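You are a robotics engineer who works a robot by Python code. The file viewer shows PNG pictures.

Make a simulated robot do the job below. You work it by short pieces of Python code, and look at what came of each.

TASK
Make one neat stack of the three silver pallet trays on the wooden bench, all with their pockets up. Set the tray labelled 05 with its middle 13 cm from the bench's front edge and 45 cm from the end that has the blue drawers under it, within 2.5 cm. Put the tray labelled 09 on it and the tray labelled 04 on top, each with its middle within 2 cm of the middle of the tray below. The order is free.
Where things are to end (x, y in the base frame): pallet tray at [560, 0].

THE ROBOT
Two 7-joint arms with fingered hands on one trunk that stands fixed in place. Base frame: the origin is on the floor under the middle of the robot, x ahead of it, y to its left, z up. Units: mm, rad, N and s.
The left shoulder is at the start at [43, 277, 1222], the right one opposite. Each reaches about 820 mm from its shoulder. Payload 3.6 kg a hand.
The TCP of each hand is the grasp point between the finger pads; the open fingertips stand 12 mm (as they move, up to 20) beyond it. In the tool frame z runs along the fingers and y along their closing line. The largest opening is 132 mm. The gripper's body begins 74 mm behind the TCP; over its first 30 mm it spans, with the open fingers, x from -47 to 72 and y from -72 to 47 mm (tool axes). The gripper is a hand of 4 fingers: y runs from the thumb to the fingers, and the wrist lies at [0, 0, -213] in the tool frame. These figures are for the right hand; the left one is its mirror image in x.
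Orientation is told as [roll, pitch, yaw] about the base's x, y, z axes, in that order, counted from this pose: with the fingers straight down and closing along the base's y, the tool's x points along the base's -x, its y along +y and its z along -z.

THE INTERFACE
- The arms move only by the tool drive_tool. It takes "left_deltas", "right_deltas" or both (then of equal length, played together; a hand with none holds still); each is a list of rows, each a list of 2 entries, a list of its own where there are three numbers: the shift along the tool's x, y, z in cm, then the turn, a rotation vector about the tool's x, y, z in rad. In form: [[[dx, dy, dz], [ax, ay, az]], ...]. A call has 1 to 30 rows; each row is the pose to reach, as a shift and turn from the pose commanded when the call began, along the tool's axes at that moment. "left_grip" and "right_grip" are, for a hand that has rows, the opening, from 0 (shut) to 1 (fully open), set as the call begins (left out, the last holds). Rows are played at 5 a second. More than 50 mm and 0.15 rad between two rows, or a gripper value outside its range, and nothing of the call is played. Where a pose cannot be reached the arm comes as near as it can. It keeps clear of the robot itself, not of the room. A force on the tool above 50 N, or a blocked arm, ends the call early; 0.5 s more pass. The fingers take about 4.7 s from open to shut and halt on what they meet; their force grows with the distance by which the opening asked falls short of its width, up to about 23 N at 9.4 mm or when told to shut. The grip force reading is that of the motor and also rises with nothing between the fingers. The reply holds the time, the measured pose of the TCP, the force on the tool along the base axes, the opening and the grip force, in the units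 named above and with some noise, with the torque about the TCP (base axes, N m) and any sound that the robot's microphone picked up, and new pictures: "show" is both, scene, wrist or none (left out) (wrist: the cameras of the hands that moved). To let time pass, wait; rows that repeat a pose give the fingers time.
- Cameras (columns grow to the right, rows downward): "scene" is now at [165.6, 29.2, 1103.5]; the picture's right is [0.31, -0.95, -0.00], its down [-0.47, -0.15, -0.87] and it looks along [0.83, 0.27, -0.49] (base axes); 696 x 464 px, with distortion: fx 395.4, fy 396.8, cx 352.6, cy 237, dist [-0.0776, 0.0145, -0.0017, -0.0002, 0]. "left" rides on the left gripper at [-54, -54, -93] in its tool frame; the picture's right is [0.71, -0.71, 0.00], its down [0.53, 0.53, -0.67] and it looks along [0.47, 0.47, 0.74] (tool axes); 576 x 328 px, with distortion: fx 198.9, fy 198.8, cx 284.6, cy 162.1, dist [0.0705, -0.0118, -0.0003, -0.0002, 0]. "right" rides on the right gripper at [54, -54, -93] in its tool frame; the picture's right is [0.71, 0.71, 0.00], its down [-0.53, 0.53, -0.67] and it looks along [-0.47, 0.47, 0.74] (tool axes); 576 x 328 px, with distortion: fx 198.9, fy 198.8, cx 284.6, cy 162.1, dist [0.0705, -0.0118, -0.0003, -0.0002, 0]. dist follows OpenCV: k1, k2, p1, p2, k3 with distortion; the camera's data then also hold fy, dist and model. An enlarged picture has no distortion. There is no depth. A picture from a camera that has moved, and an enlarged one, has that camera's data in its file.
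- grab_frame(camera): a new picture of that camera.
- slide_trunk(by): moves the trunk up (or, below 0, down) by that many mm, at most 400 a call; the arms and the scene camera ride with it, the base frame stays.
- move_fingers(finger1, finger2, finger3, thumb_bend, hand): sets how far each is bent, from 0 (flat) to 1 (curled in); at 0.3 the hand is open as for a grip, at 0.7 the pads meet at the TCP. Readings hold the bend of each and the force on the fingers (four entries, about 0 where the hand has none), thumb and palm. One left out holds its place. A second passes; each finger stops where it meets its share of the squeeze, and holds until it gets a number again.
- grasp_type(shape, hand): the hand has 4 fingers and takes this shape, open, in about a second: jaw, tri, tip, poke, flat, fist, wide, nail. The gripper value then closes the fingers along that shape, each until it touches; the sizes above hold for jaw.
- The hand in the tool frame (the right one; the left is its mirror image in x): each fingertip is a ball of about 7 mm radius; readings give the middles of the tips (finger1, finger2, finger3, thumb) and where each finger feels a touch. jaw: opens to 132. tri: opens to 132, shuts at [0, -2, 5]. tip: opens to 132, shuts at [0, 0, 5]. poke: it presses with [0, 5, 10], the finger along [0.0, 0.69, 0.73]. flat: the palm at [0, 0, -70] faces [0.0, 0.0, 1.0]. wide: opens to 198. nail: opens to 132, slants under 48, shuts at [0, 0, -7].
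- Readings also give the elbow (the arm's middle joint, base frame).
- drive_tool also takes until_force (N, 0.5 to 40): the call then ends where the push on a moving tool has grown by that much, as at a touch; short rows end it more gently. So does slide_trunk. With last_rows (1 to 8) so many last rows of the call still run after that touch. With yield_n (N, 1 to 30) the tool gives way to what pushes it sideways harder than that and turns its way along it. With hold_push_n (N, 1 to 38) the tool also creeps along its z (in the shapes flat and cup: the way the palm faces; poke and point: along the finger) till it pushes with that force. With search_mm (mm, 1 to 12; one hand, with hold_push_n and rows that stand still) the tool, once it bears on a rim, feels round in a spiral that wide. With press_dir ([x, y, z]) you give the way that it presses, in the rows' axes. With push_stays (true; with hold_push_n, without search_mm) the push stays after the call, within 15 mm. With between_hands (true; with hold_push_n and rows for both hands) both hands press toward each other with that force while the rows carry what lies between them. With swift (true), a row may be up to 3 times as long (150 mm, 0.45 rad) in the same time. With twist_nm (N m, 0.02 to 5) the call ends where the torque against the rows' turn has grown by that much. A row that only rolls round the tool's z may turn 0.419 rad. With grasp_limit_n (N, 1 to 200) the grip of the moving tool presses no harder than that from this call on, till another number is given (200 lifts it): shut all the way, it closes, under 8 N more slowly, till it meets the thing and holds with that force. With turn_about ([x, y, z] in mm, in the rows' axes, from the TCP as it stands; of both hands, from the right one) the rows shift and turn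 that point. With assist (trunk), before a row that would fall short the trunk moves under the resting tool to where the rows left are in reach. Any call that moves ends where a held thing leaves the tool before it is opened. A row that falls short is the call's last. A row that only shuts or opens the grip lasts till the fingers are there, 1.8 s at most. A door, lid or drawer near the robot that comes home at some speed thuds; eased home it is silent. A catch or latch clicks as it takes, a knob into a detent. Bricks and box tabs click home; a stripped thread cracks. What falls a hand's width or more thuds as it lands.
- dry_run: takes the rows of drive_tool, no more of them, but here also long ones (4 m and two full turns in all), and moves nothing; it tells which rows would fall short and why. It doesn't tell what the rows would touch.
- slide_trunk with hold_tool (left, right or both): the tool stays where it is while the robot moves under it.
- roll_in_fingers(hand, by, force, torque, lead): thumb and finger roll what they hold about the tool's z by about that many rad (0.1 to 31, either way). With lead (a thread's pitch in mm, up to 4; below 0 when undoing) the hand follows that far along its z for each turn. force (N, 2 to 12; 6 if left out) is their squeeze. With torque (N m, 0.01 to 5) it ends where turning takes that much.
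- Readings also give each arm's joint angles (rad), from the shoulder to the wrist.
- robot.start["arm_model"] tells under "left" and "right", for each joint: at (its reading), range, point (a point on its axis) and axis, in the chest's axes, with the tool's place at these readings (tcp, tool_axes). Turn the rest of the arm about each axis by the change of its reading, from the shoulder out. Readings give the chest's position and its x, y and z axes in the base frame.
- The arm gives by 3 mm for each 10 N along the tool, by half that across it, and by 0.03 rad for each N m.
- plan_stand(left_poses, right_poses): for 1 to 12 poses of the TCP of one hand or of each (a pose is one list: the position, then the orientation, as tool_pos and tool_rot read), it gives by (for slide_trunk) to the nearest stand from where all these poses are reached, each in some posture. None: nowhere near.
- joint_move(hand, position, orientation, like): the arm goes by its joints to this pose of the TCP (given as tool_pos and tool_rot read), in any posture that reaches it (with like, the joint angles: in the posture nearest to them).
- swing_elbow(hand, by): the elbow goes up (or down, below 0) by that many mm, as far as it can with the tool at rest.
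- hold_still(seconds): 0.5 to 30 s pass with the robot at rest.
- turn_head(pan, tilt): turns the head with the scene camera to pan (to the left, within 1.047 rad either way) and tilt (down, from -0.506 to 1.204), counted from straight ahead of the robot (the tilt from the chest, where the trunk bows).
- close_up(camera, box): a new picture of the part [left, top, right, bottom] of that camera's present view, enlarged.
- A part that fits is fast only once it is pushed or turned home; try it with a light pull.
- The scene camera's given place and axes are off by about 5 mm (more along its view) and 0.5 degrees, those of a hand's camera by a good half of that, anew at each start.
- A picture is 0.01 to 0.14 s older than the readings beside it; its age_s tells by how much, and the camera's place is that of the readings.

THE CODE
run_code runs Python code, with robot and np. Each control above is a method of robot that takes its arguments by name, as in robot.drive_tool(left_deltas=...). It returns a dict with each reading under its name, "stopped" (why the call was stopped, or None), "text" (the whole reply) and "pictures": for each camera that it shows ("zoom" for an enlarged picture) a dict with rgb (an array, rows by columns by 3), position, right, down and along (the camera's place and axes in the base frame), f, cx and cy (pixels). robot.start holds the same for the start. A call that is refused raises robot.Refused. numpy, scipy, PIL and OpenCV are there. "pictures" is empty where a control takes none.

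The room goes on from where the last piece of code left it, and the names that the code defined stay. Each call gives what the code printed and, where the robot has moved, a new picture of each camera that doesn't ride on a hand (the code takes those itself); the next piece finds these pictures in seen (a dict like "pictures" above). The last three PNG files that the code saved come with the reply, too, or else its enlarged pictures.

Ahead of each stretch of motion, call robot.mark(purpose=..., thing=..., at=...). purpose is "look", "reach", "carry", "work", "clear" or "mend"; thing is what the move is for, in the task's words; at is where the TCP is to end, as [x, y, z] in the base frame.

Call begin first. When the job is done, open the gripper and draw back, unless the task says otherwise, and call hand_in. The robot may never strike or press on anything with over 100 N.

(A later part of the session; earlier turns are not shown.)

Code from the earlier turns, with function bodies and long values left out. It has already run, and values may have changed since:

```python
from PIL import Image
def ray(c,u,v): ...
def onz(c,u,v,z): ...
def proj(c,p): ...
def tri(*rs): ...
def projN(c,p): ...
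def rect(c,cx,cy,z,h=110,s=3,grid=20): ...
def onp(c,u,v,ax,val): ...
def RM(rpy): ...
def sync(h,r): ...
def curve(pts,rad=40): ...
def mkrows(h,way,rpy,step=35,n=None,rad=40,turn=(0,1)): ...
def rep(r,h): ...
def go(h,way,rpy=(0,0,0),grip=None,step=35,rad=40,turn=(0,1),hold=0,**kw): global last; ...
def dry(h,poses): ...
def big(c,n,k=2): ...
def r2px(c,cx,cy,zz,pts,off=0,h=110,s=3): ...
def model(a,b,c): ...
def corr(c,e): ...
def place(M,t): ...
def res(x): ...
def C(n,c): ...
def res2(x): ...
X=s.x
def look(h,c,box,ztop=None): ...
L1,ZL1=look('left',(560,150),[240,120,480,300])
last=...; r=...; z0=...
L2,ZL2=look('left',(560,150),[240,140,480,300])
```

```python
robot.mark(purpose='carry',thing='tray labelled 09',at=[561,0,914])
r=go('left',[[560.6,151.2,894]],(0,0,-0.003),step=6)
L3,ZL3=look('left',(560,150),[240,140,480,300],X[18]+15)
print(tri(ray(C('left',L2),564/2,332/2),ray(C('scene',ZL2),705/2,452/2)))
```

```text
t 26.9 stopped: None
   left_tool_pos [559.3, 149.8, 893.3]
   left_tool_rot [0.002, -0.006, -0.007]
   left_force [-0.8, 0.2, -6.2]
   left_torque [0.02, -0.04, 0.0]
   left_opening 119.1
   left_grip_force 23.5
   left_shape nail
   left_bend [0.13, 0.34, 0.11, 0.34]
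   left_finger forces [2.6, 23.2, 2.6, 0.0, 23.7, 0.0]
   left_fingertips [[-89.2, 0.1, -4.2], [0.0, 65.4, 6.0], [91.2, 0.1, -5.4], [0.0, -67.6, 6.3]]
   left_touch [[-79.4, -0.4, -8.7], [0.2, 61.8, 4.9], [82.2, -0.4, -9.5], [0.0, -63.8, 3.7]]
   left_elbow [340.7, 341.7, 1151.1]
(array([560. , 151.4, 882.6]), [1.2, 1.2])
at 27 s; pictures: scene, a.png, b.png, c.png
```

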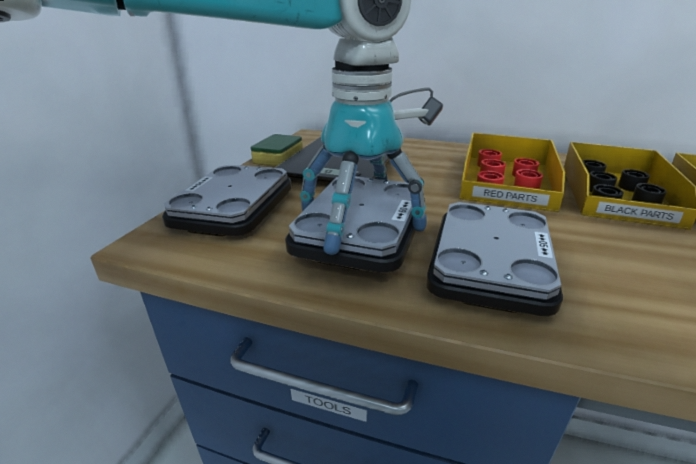

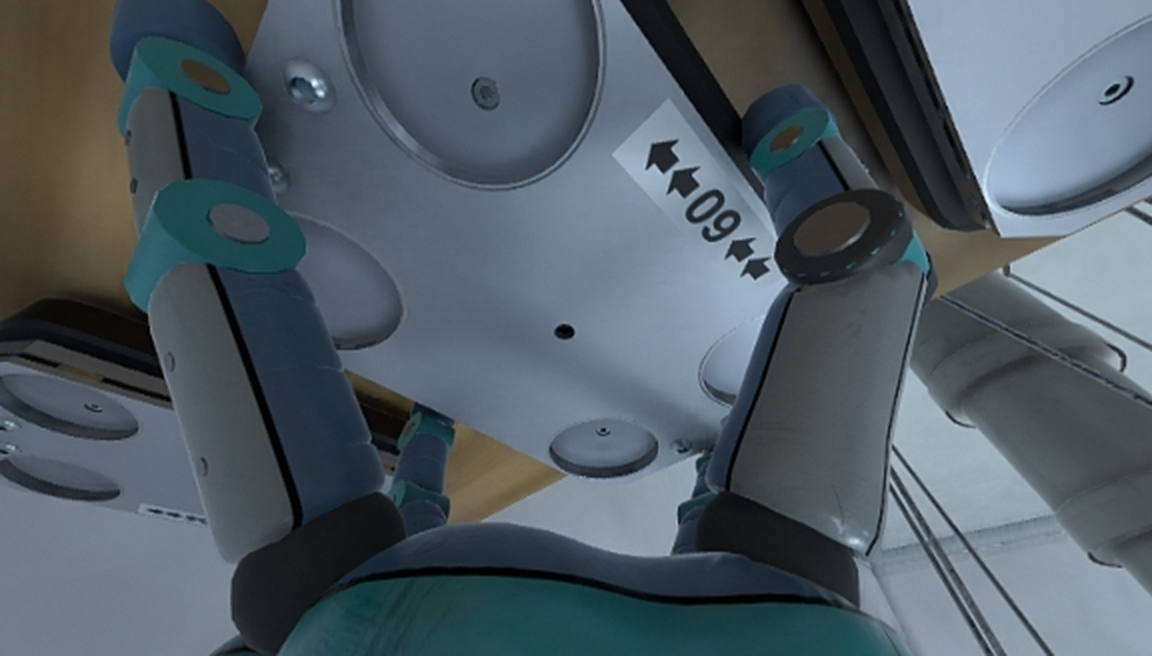

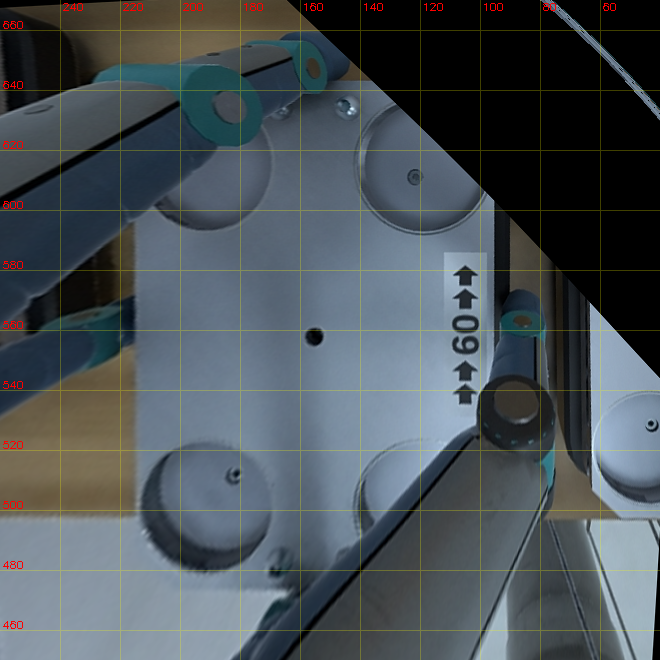

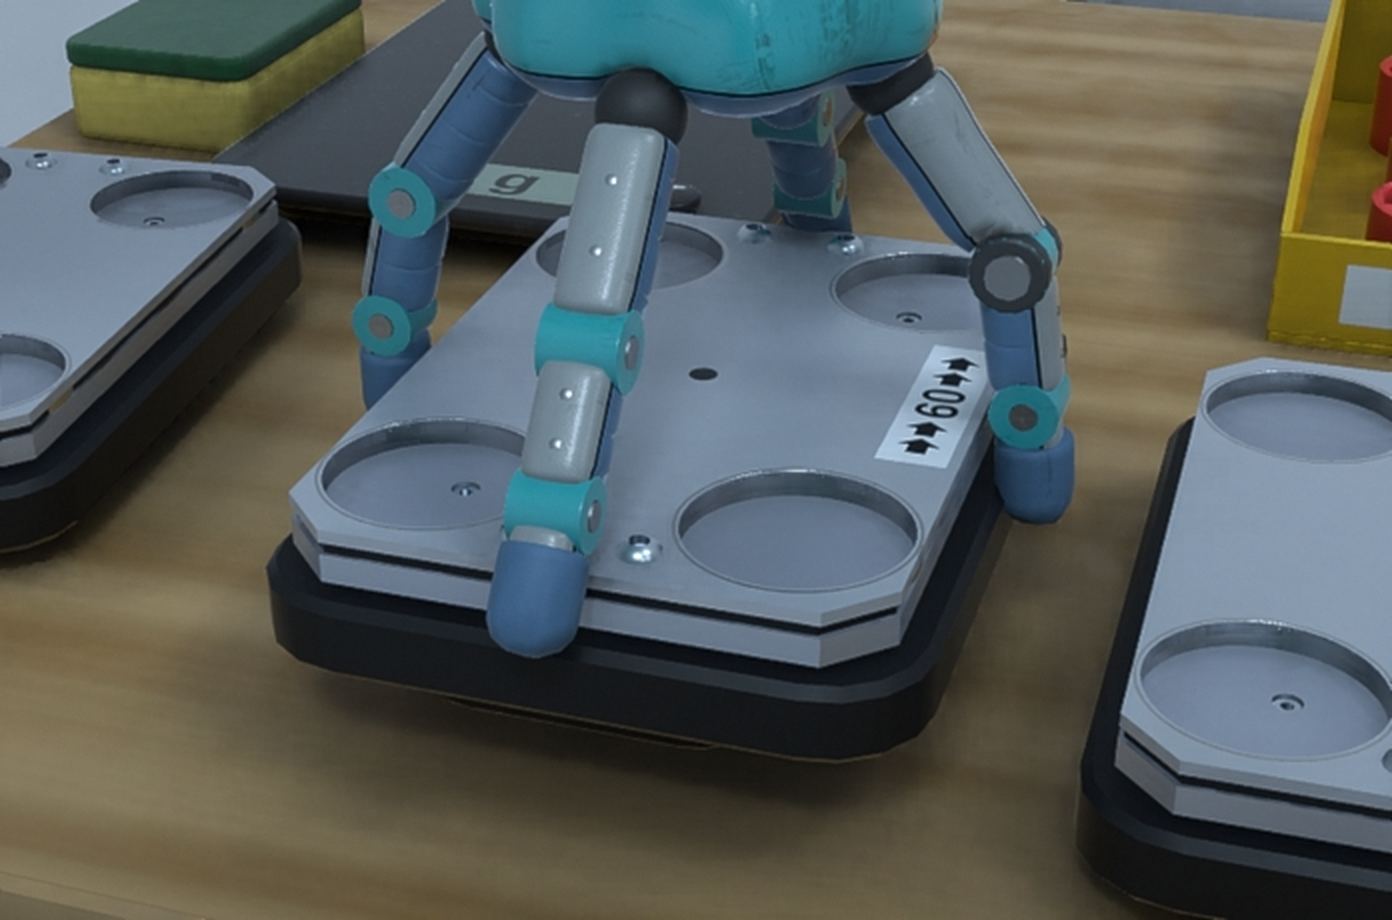

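```python
Z05=robot.close_up(camera='scene',box=[410,190,590,320])['pictures']['zoom']
r=go('left',[[560.6,151.2,942],[562,0.5,942],[562,0.5,926]],(0,0,-0.003),step=24,rad=25)
L4=robot.grab_frame(camera='left')['pictures']['left']
ZL4=robot.close_up(camera='scene',box=[385,140,625,320])['pictures']['zoom']; big(ZL4,'c.png')
dz=r['left_tool_pos'][2]-875.5
Image.fromarray(np.hstack([rect(C('scene',Z05),560,0,X[18]),rect(C('scene',ZL4),560,0,X[18]+dz)])).save('b.png')
R4=robot.grab_frame(camera='right')['pictures']['right']; u,v=proj(R4,[560,0,900]); print(u,v)
R4=robot.close_up(camera='right',box=[int(u-80),int(v-50),int(u+80),int(v+45)])['pictures']['zoom']; big(R4,'a.png')
```

```text
t 29.9 stopped: None
   left_tool_pos [560.7, -0.2, 925.4]
   left_tool_rot [-0.006, -0.004, -0.007]
   left_force [-0.9, -0.3, -7.0]
   left_torque [-0.02, 0.01, 0.02]
   left_opening 119.1
   left_grip_force 22.9
   left_shape nail
   left_bend [0.13, 0.34, 0.11, 0.34]
   left_finger forces [2.7, 23.2, 2.6, 0.1, 23.6, 0.1]
   left_fingertips [[-89.2, 0.1, -4.2], [0.0, 65.4, 6.0], [91.2, 0.1, -5.4], [0.0, -67.6, 6.3]]
   left_touch [[-80.5, -0.4, -9.0], [-0.2, 62.1, 4.9], [81.7, 0.4, -8.7], [-0.2, -64.0, 4.1]]
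   left_elbow [340.4, 187.3, 1172.0]
314.26789395421554 192.62329106661215
at 30 s; pictures: scene, c.png, b.png, a.png
```

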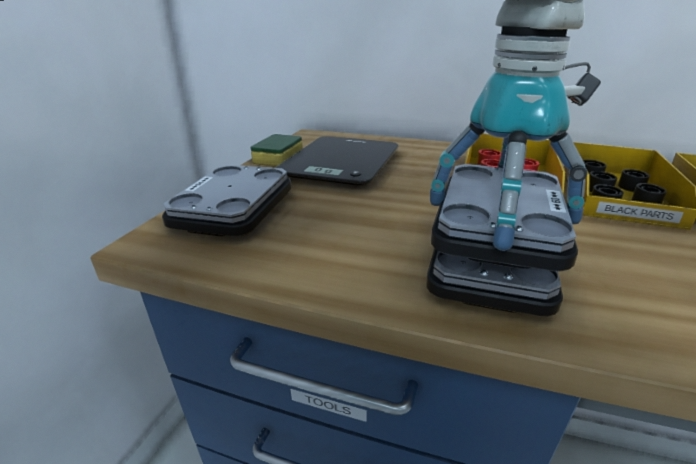

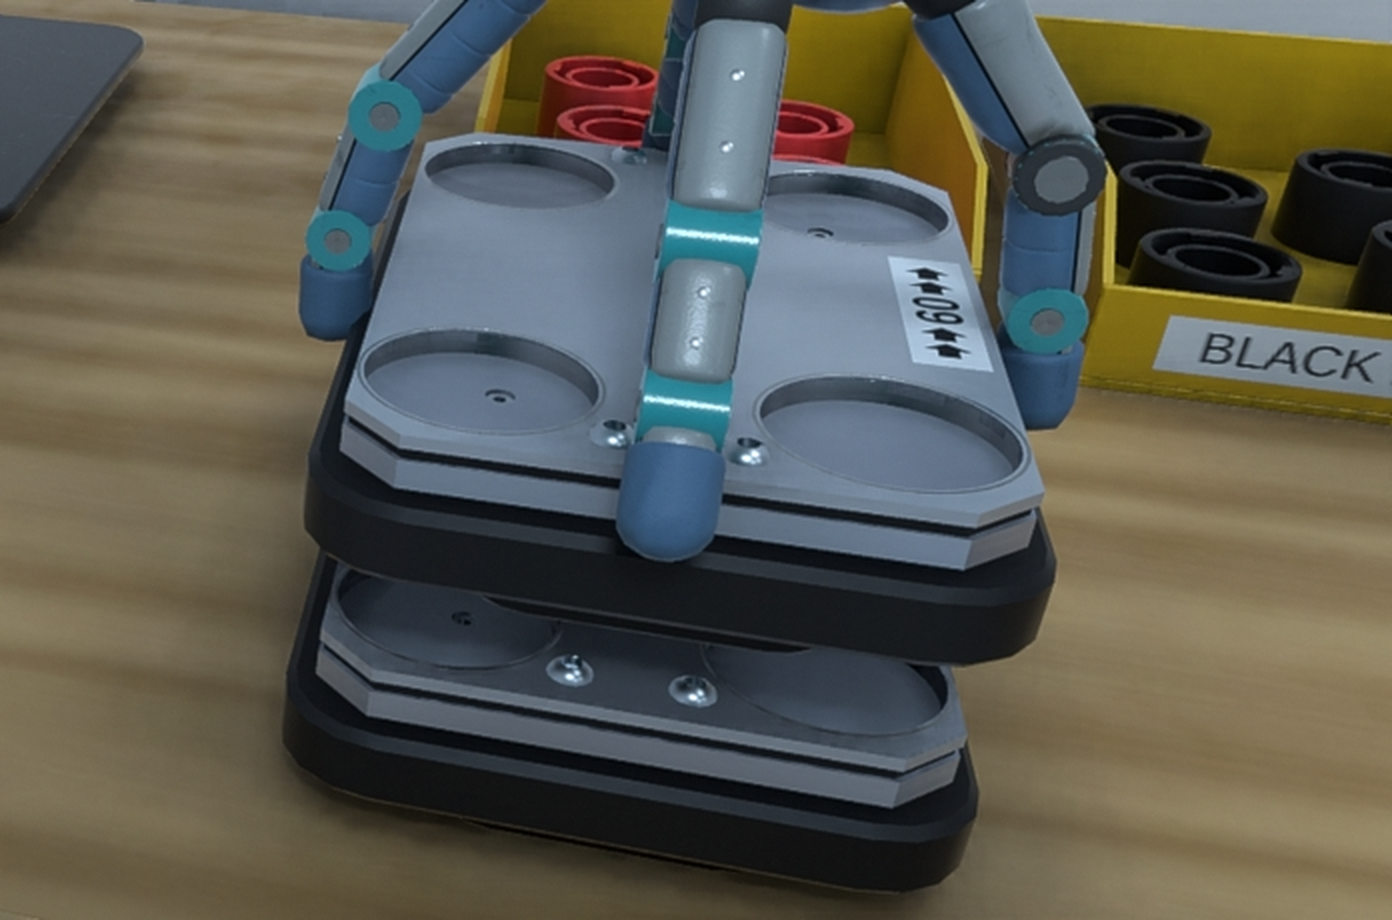

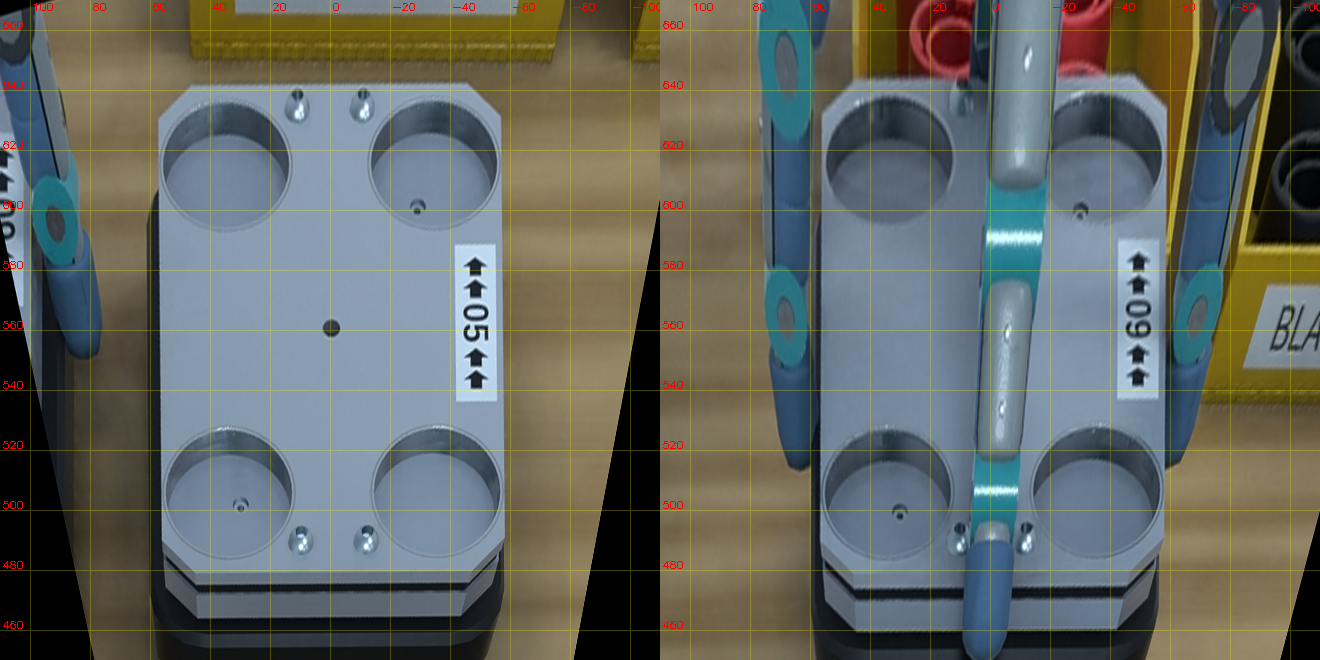

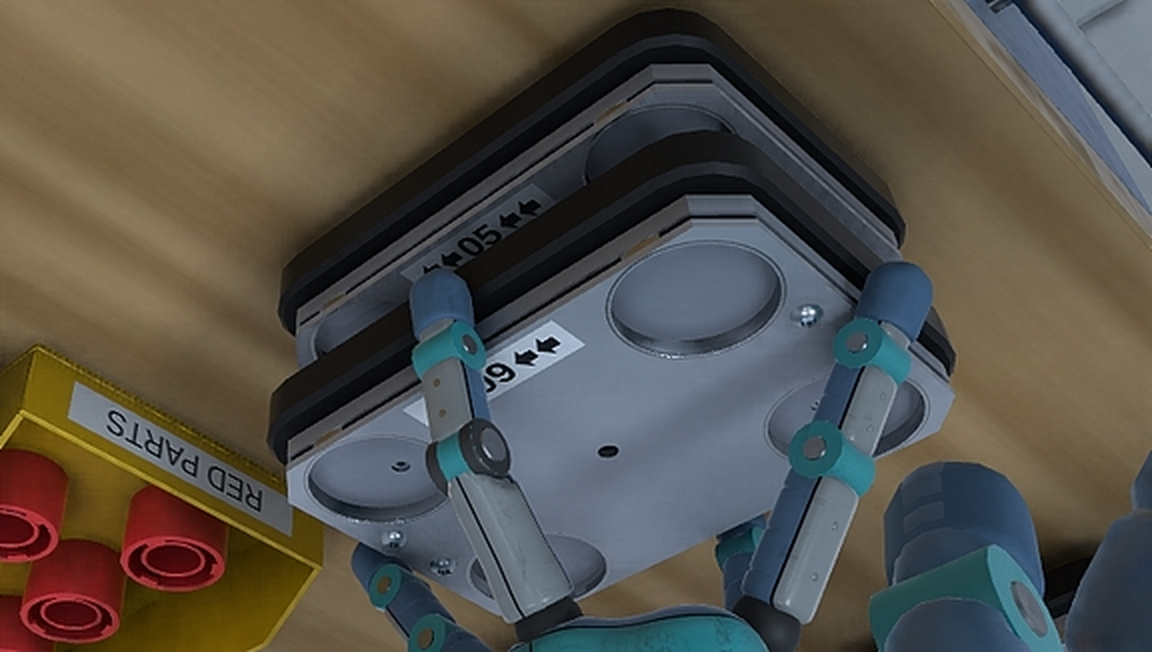

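```python
r=go('left',[[562,1.0,906]],(0.002,0,0.007),step=4,until_force=5)
ZL5=robot.close_up(camera='scene',box=[385,150,625,330])['pictures']['zoom']; big(ZL5,'c.png')
```

```text
t 32.0 stopped: stopped in row 8 (left hand): the force on the tool changed by as much as was asked; the commanded pose now lies on the row's line, as far along as the tool got
   left_tool_pos [562.1, 1.4, 911.4]
   left_tool_rot [-0.002, -0.002, 0.004]
   left_force [-0.4, -0.3, -4.3]
   left_torque [0.04, 0.04, 0.02]
   left_opening 119.1
   left_grip_force 23.1
   left_shape nail
   left_bend [0.13, 0.34, 0.11, 0.34]
   left_finger forces [2.4, 23.2, 2.8, 0.0, 23.5, 0.1]
   left_fingertips [[-89.2, 0.1, -4.2], [0.0, 65.4, 6.0], [91.2, 0.1, -5.4], [0.0, -67.6, 6.3]]
   left_touch [[-79.7, 0.3, -8.8], [-0.5, 62.6, 3.9], [81.8, -0.2, -9.4], [0.0, -64.6, 3.4]]
   left_elbow [336.5, 185.7, 1166.9]
at 32 s; pictures: scene, c.png
```

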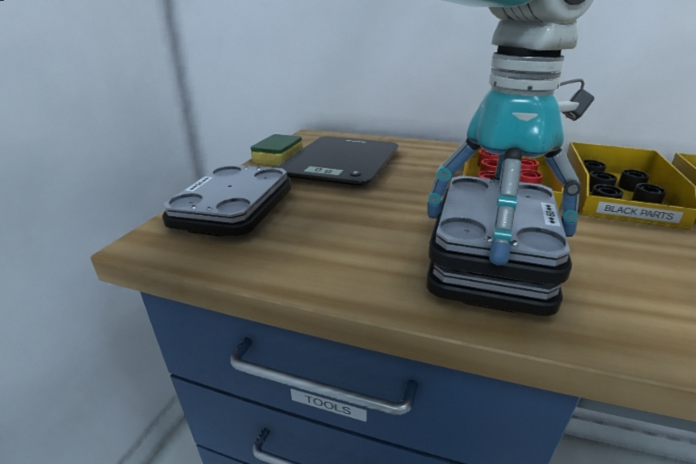

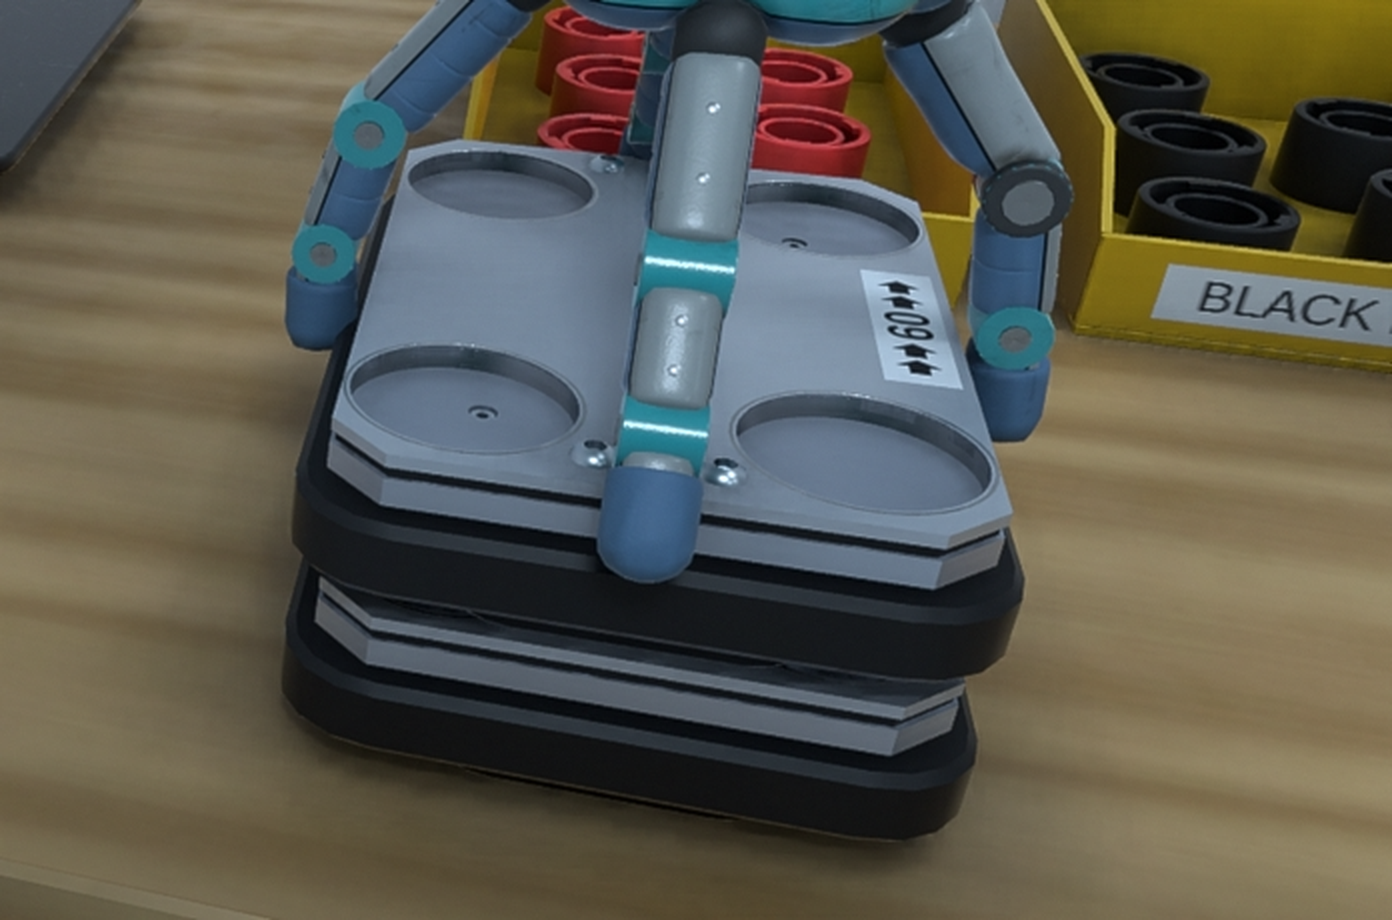

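```python
robot.mark(purpose='clear',thing='tray labelled 09',at=[562,1,960])
r=robot.drive_tool(left_deltas=[z0],left_grip=1.0); last=r; rep(r,'left'); sync('left',r)
Z04=robot.close_up(camera='scene',box=[150,150,300,250])['pictures']['zoom']
Image.fromarray(rect(C('scene',Z04),598,355,X[18])).save('b.png')
if max(r['left_finger forces'])<0.6 and r['left_opening']>129:
    p=r['left_tool_pos']
    robot.mark(purpose='reach',thing='tray labelled 04',at=[598,355,876])
    r=go('left',[[p[0],p[1],972],[598,355,960],[598,355,912]],(0,0,0.088),step=38,rad=28,turn=(0.2,0.85))
    L6,ZL6=look('left',(598,355),[130,110,330,260])
    Image.fromarray(np.hstack([rect(C('left',L6),598,355,X[18]+2),rect(C('scene',ZL6),598,355,X[18])])).save('b.png')
    Z09=robot.close_up(camera='scene',box=[400,165,610,325])['pictures']['zoom']
    Image.fromarray(rect(C('scene',Z09),560,0,X[18]+36)).save('a.png')
```

```text
t 33.3 stopped: None
   left_tool_pos [562.4, 1.4, 909.8]
   left_tool_rot [-0.006, -0.001, 0.001]
   left_force [0.6, -0.6, 0.1]
   left_mean force [-0.28, 0.04, -0.59]
   left_torque [0.04, -0.02, 0.01]
   left_opening 131.8
   left_grip_force 0.1
   left_shape nail
   left_bend [0.06, 0.3, 0.06, 0.3]
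   left_finger forces [0.1, 0.0, 0.0, 0.0, 0.1, 0.1]
   left_fingertips [[-95.3, 0.2, -9.1], [-0.5, 72.1, 6.3], [94.7, 0.5, -7.6], [-0.1, -73.7, 5.5]]
   left_elbow [331.4, 180.1, 1166.5]
t 37.2 stopped: None
   left_tool_pos [596.8, 355.7, 915.1]
   left_tool_rot [0.004, -0.003, 0.09]
   left_force [-0.8, 0.4, 0.3]
   left_torque [0.01, -0.02, 0.0]
   left_opening 131.7
   left_grip_force 0.0
   left_shape nail
   left_bend [0.06, 0.3, 0.05, 0.3]
   left_finger forces [0.0, 0.0, 0.0, 0.0, 0.0, 0.0]
   left_fingertips [[-94.9, 0.3, -8.4], [-0.5, 72.1, 6.3], [95.4, -0.4, -8.8], [-0.1, -73.7, 5.5]]
   left_elbow [316.6, 423.9, 1173.1]
at 37 s; pictures: scene, c.png, b.png, a.png
```

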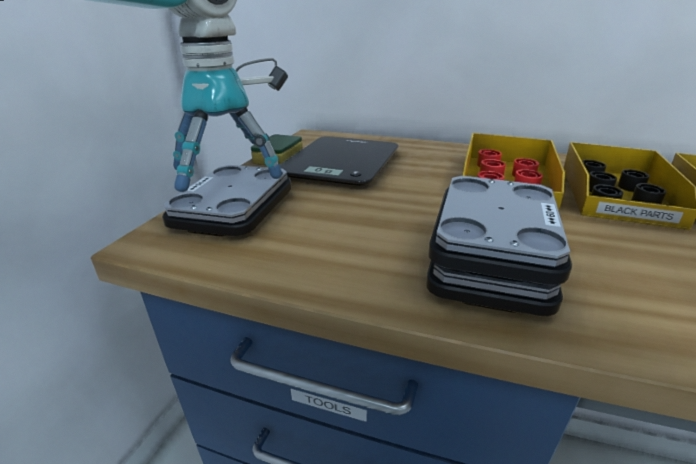

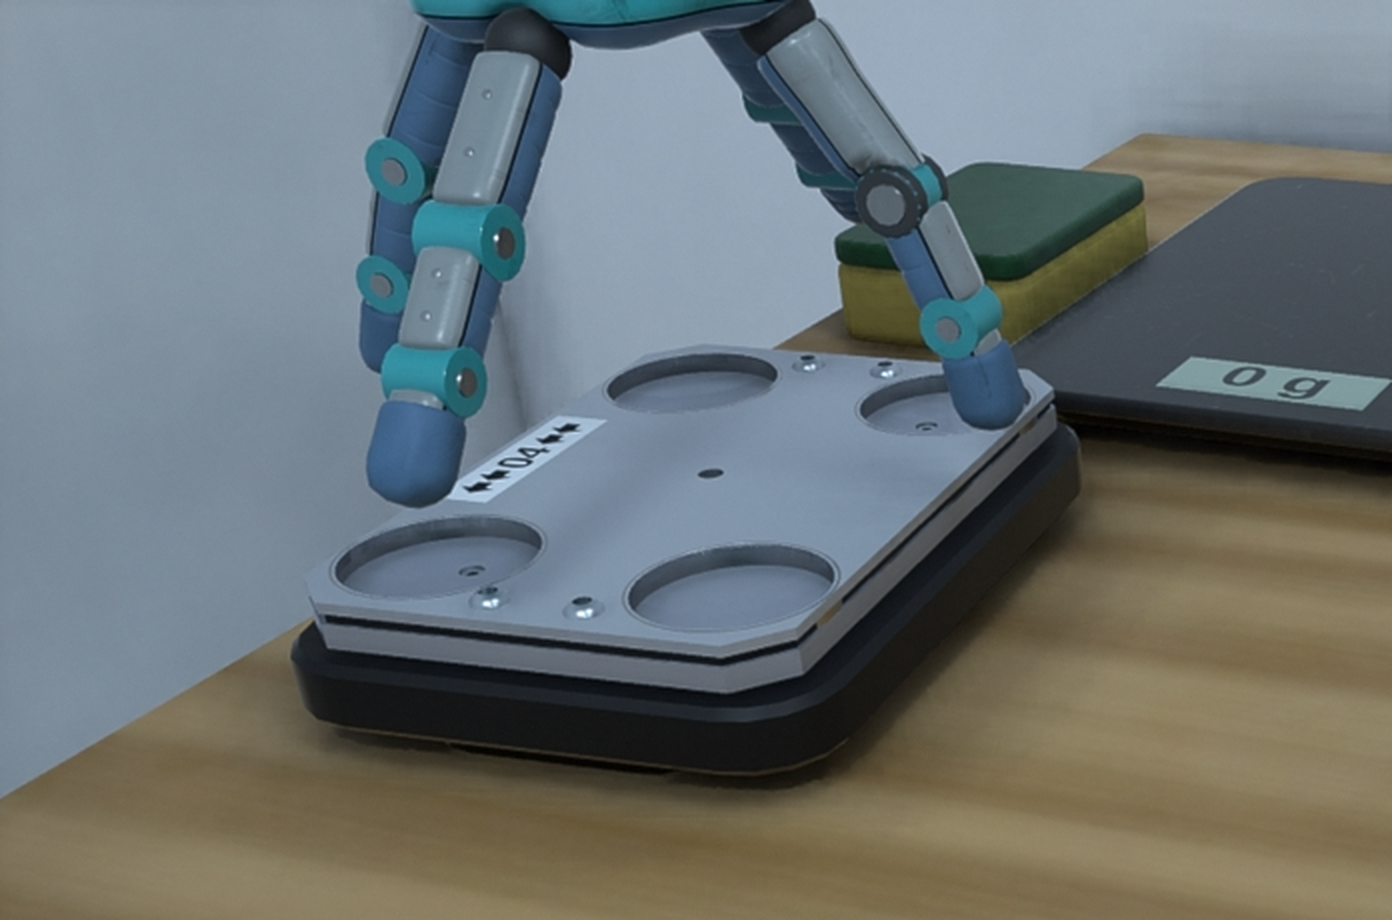

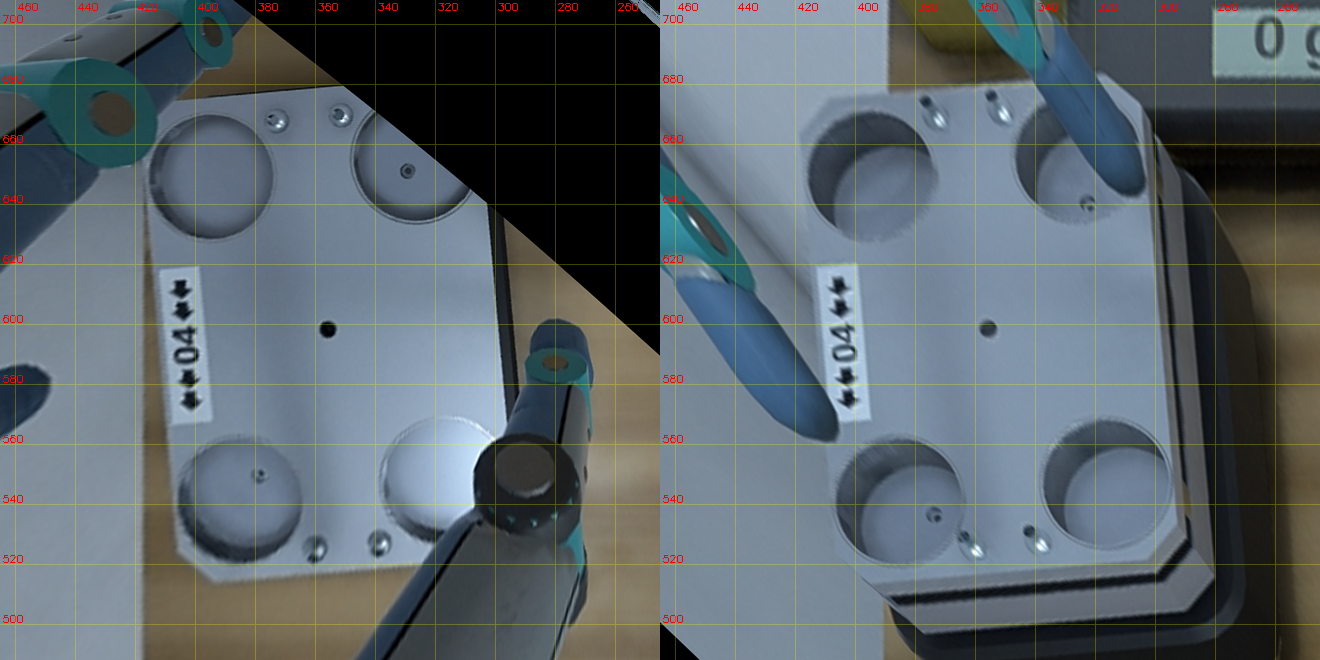

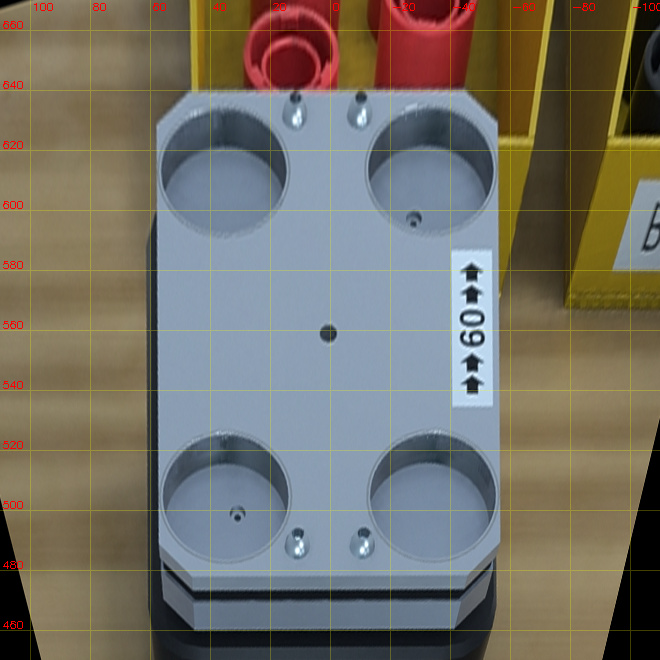

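```python
sync('left',last)
r=go('left',[[598,355.3,876]],(0,0,0.088),step=12,until_force=5)
if not r['stopped'] and 872.5<r['left_tool_pos'][2]<878:
    r=robot.drive_tool(left_deltas=[z0],left_grip=0.0); last=r; rep(r,'left')
L7,ZL7=look('left',(598,355),[130,110,330,260])
```

```text
t 39.2 stopped: None
   left_tool_pos [597.3, 354.9, 874.7]
   left_tool_rot [0.004, -0.003, 0.09]
   left_force [-0.2, 0.6, 0.6]
   left_torque [-0.01, 0.0, 0.01]
   left_opening 131.7
   left_grip_force 0.1
   left_shape nail
   left_bend [0.06, 0.3, 0.05, 0.3]
   left_finger forces [0.0, 0.0, 0.0, 0.0, 0.0, 0.1]
   left_fingertips [[-94.9, 0.3, -8.4], [-0.5, 72.1, 6.3], [95.4, -0.4, -8.8], [-0.1, -73.7, 5.5]]
   left_elbow [317.9, 413.1, 1152.9]
t 40.5 stopped: None
   left_tool_pos [597.6, 354.6, 876.2]
   left_tool_rot [0.004, -0.003, 0.09]
   left_force [0.9, -1.1, 0.2]
   left_mean force [-0.22, -0.72, 0.23]
   left_torque [0.08, 0.02, 0.0]
   left_opening 120.4
   left_grip_force 23.4
   left_shape nail
   left_bend [0.12, 0.34, 0.11, 0.34]
   left_finger forces [2.1, 21.6, 2.0, 0.0, 23.4, 0.1]
   left_fingertips [[-89.7, -0.5, -4.2], [0.2, 64.6, 5.8], [90.8, -0.1, -4.7], [0.3, -67.1, 6.2]]
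   left_touch [[-80.6, 0.2, -8.2], [0.1, 62.1, 4.8], [81.4, -0.3, -8.8], [-0.3, -63.7, 5.0]]
   left_elbow [317.9, 413.1, 1152.9]
at 41 s; pictures: scene, a.png, b.png, c.png
```

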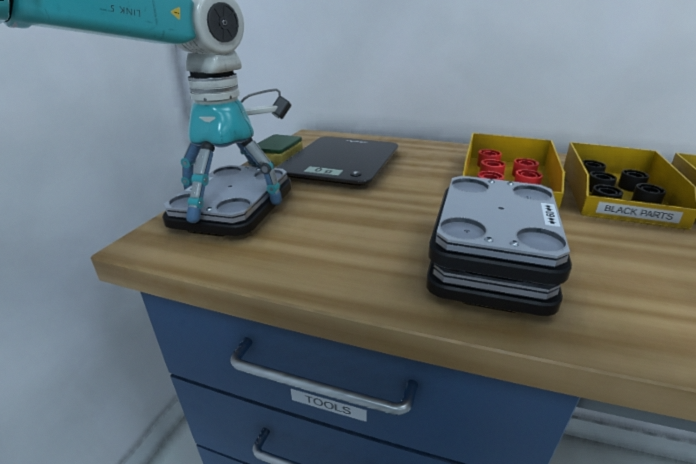

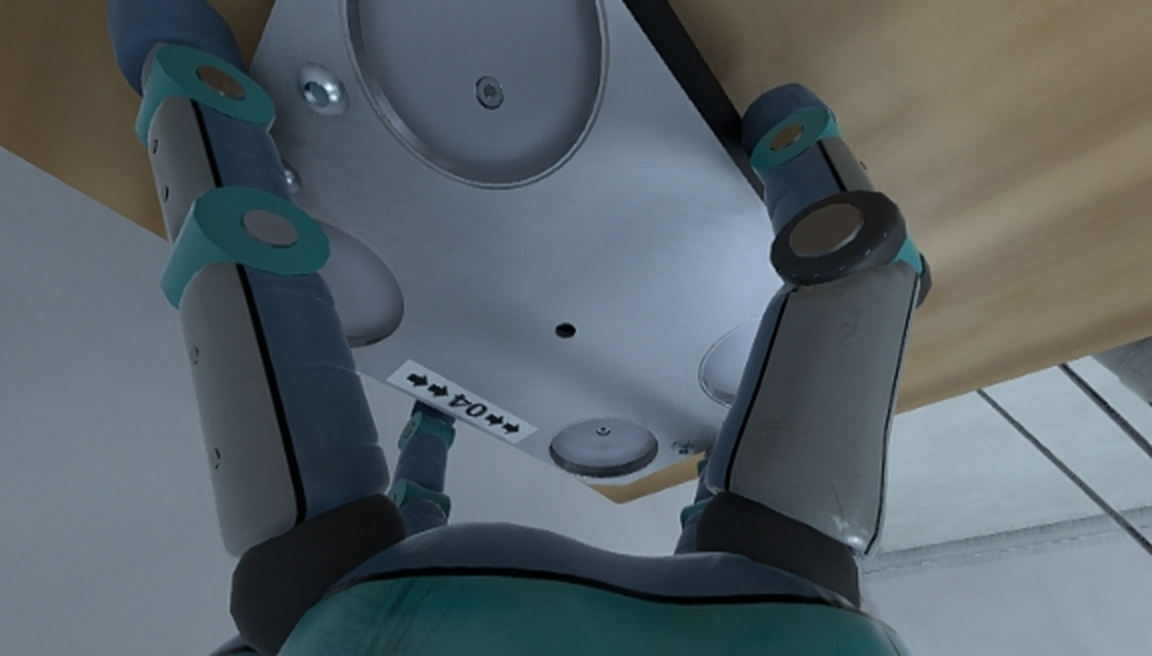

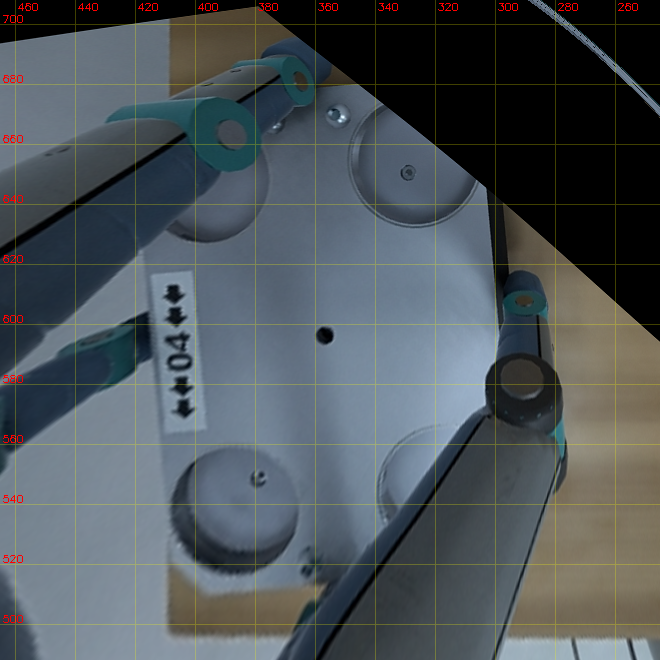

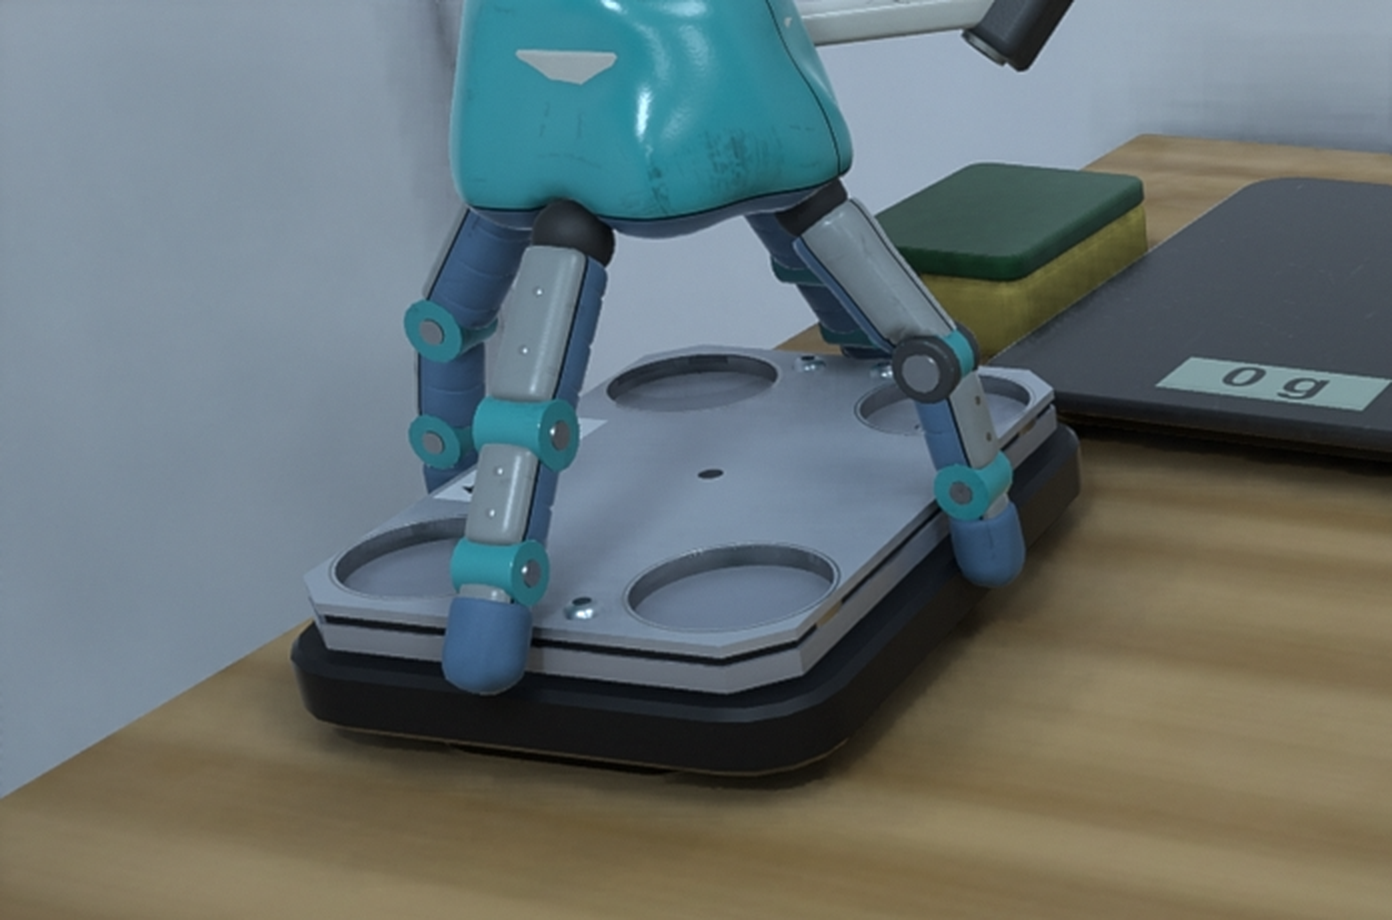

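```python
robot.mark(purpose='carry',thing='tray labelled 04',at=[562,1,947])
r=go('left',[[598,355.3,935],[583,210,982],[562,1,982],[562,1,961]],(0,0,0.005),step=26,rad=35,turn=(0.12,0.8))
ZL8=robot.close_up(camera='scene',box=[375,115,655,325])['pictures']['zoom']; big(ZL8,'c.png')
dz=r['left_tool_pos'][2]-876.2
Image.fromarray(rect(C('scene',ZL8),560,0,X[18]+dz)).save('b.png')
R8=robot.close_up(camera='right',box=[224,145,404,255])['pictures']['zoom']; big(R8,'a.png')
```

```text
t 45.9 stopped: None
   left_tool_pos [561.7, 0.4, 960.7]
   left_tool_rot [0.007, 0.001, 0.008]
   left_force [0.3, -0.4, -5.6]
   left_torque [0.0, 0.0, 0.01]
   left_opening 119.9
   left_grip_force 23.0
   left_shape nail
   left_bend [0.14, 0.34, 0.12, 0.34]
   left_finger forces [3.0, 22.9, 3.5, 0.1, 23.3, 0.0]
   left_fingertips [[-89.2, 0.3, -3.0], [-0.3, 66.7, 5.5], [89.7, -0.7, -3.7], [0.3, -67.1, 6.2]]
   left_touch [[-80.1, -0.3, -8.6], [0.0, 62.7, 6.2], [82.3, 0.6, -7.8], [0.2, -63.8, 4.6]]
   left_elbow [341.5, 189.1, 1191.7]
at 46 s; pictures: scene, c.png, b.png, a.png
```

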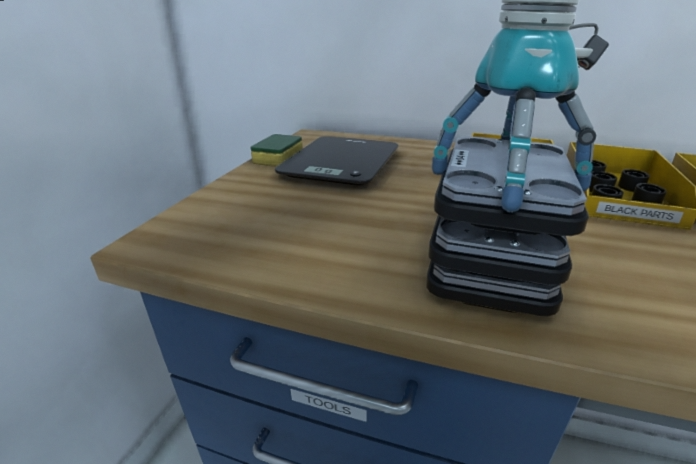

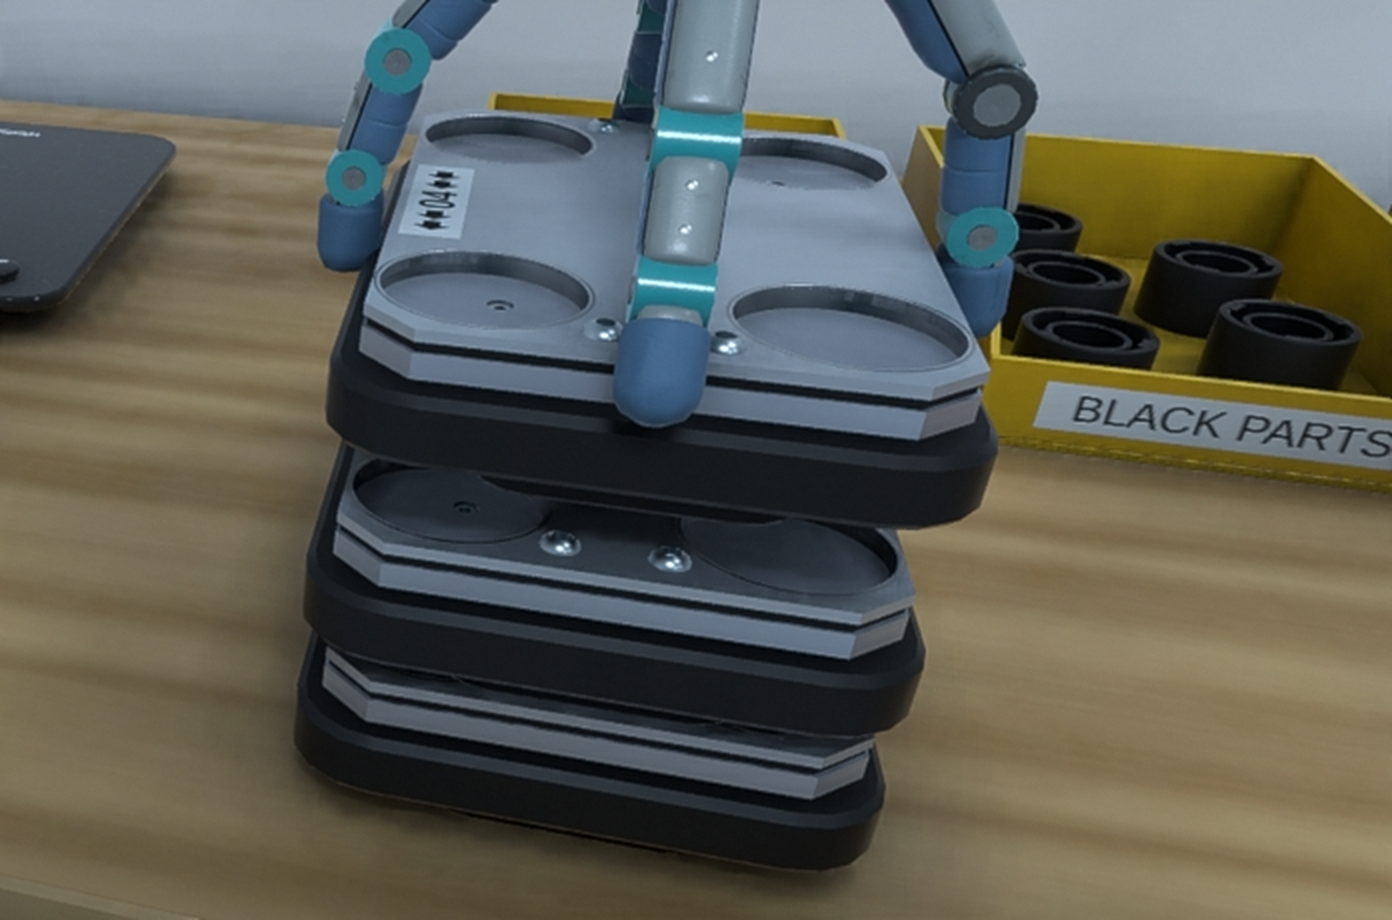

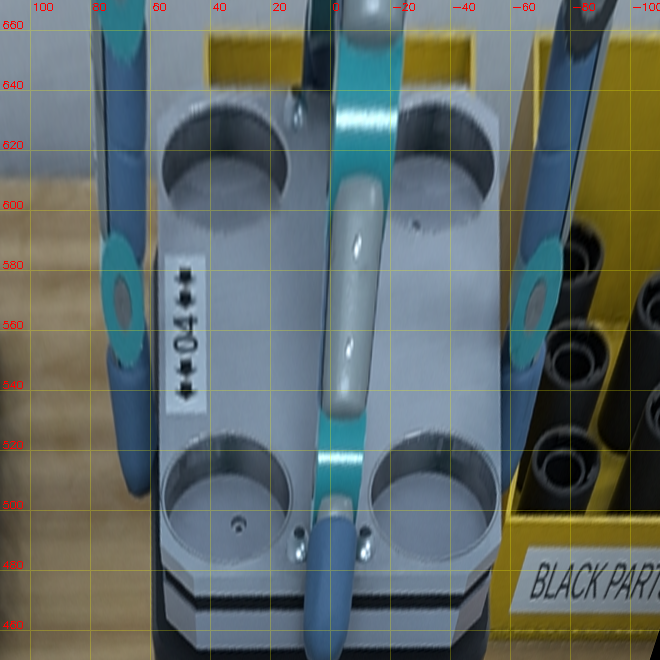

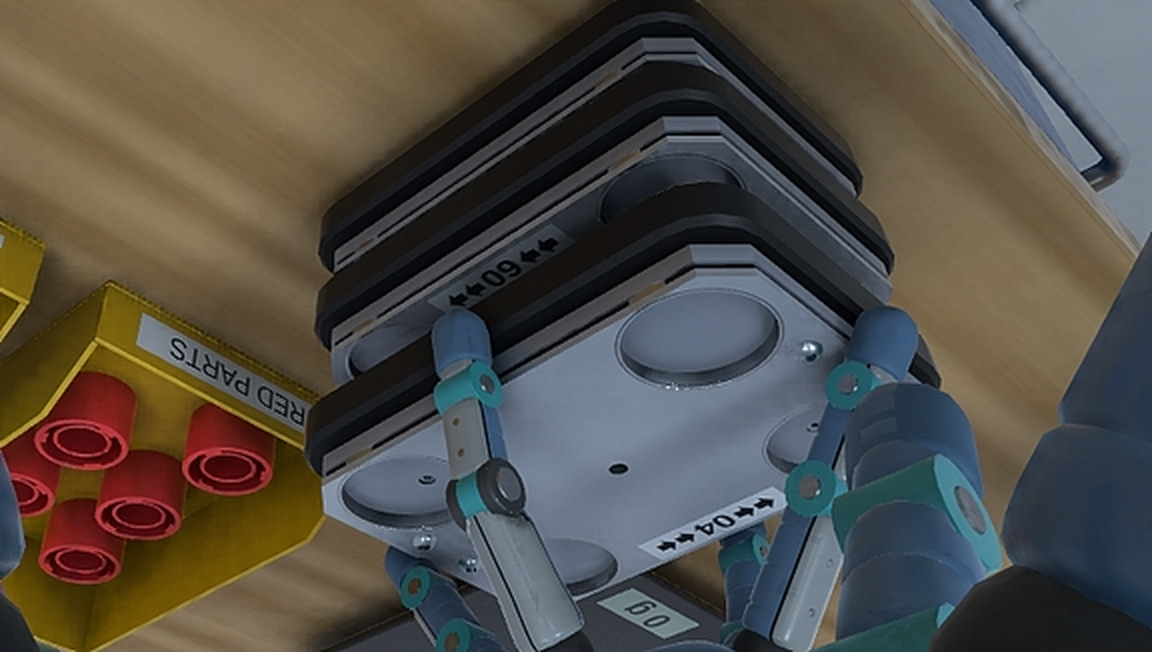

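```python
r=go('left',[[562,1.0,941]],(0,0,0.005),step=4,until_force=5)
if r['stopped'] and r['left_tool_pos'][2]<950:
    robot.mark(purpose='clear',thing='tray labelled 04',at=[480,240,1080])
    r=robot.drive_tool(left_deltas=[z0],left_grip=1.0); last=r; rep(r,'left'); sync('left',r)
    if max(r['left_finger forces'])<0.6 and r['left_opening']>129:
        p=r['left_tool_pos']
        r=go('left',[[p[0],p[1],1015],[480,240,1080]],(0,0,0),step=38,rad=30)
ZF=robot.close_up(camera='scene',box=[375,125,655,325])['pictures']['zoom']; big(ZF,'c.png')
RF=robot.close_up(camera='right',box=[224,140,404,250])['pictures']['zoom']; big(RF,'a.png')
Image.fromarray(np.hstack([rect(C('scene',ZF),560,0,X[18]+k*35,s=2) for k in range(3)])).save('b.png')
```

```text
t 47.9 stopped: stopped in row 8 (left hand): the force on the tool changed by as much as was asked; the commanded pose now lies on the row's line, as far along as the tool got
   left_tool_pos [561.3, 2.2, 947.4]
   left_tool_rot [0.007, 0.001, 0.008]
   left_force [0.7, 1.2, -4.2]
   left_torque [0.0, 0.04, -0.02]
   left_opening 119.7
   left_grip_force 23.2
   left_shape nail
   left_bend [0.14, 0.34, 0.11, 0.34]
   left_finger forces [3.1, 23.5, 3.4, 0.1, 23.6, 0.0]
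   left_fingertips [[-89.2, 0.3, -3.0], [-0.3, 66.7, 5.5], [89.7, -0.7, -3.7], [0.3, -67.1, 6.2]]
   left_touch [[-80.5, 0.8, -7.9], [-0.2, 62.7, 4.5], [81.4, -0.1, -7.7], [-0.1, -63.1, 5.3]]
   left_elbow [344.1, 185.4, 1185.9]
t 49.2 stopped: None
   left_tool_pos [561.2, 2.5, 947.2]
   left_tool_rot [0.006, 0.001, 0.008]
   left_force [-0.9, 1.2, 0.9]
   left_mean force [-0.22, 0.13, -0.66]
   left_torque [0.02, -0.01, -0.01]
   left_opening 131.5
   left_grip_force 0.0
   left_shape nail
   left_bend [0.06, 0.3, 0.08, 0.3]
   left_finger forces [0.1, 0.1, 0.1, 0.1, 0.0, 0.0]
   left_fingertips [[-96.0, 0.2, -10.0], [-0.7, 72.4, 4.3], [93.3, -0.2, -7.5], [-0.2, -72.8, 5.3]]
   left_elbow [344.1, 188.8, 1187.5]
t 52.3 stopped: None
   left_tool_pos [479.4, 239.4, 1078.6]
   left_tool_rot [-0.003, -0.001, -0.001]
   left_force [0.0, -0.2, 0.3]
   left_torque [0.01, 0.02, 0.0]
   left_opening 131.4
   left_grip_force 0.1
   left_shape nail
   left_bend [0.06, 0.3, 0.07, 0.3]
   left_finger forces [0.2, 0.1, 0.0, 0.0, 0.1, 0.0]
   left_fingertips [[-96.0, 0.2, -10.0], [0.0, 72.8, 5.5], [93.3, -0.2, -7.5], [-0.2, -72.8, 5.3]]
   left_elbow [294.4, 459.9, 1249.5]
at 52 s; pictures: scene, c.png, a.png, b.png
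```

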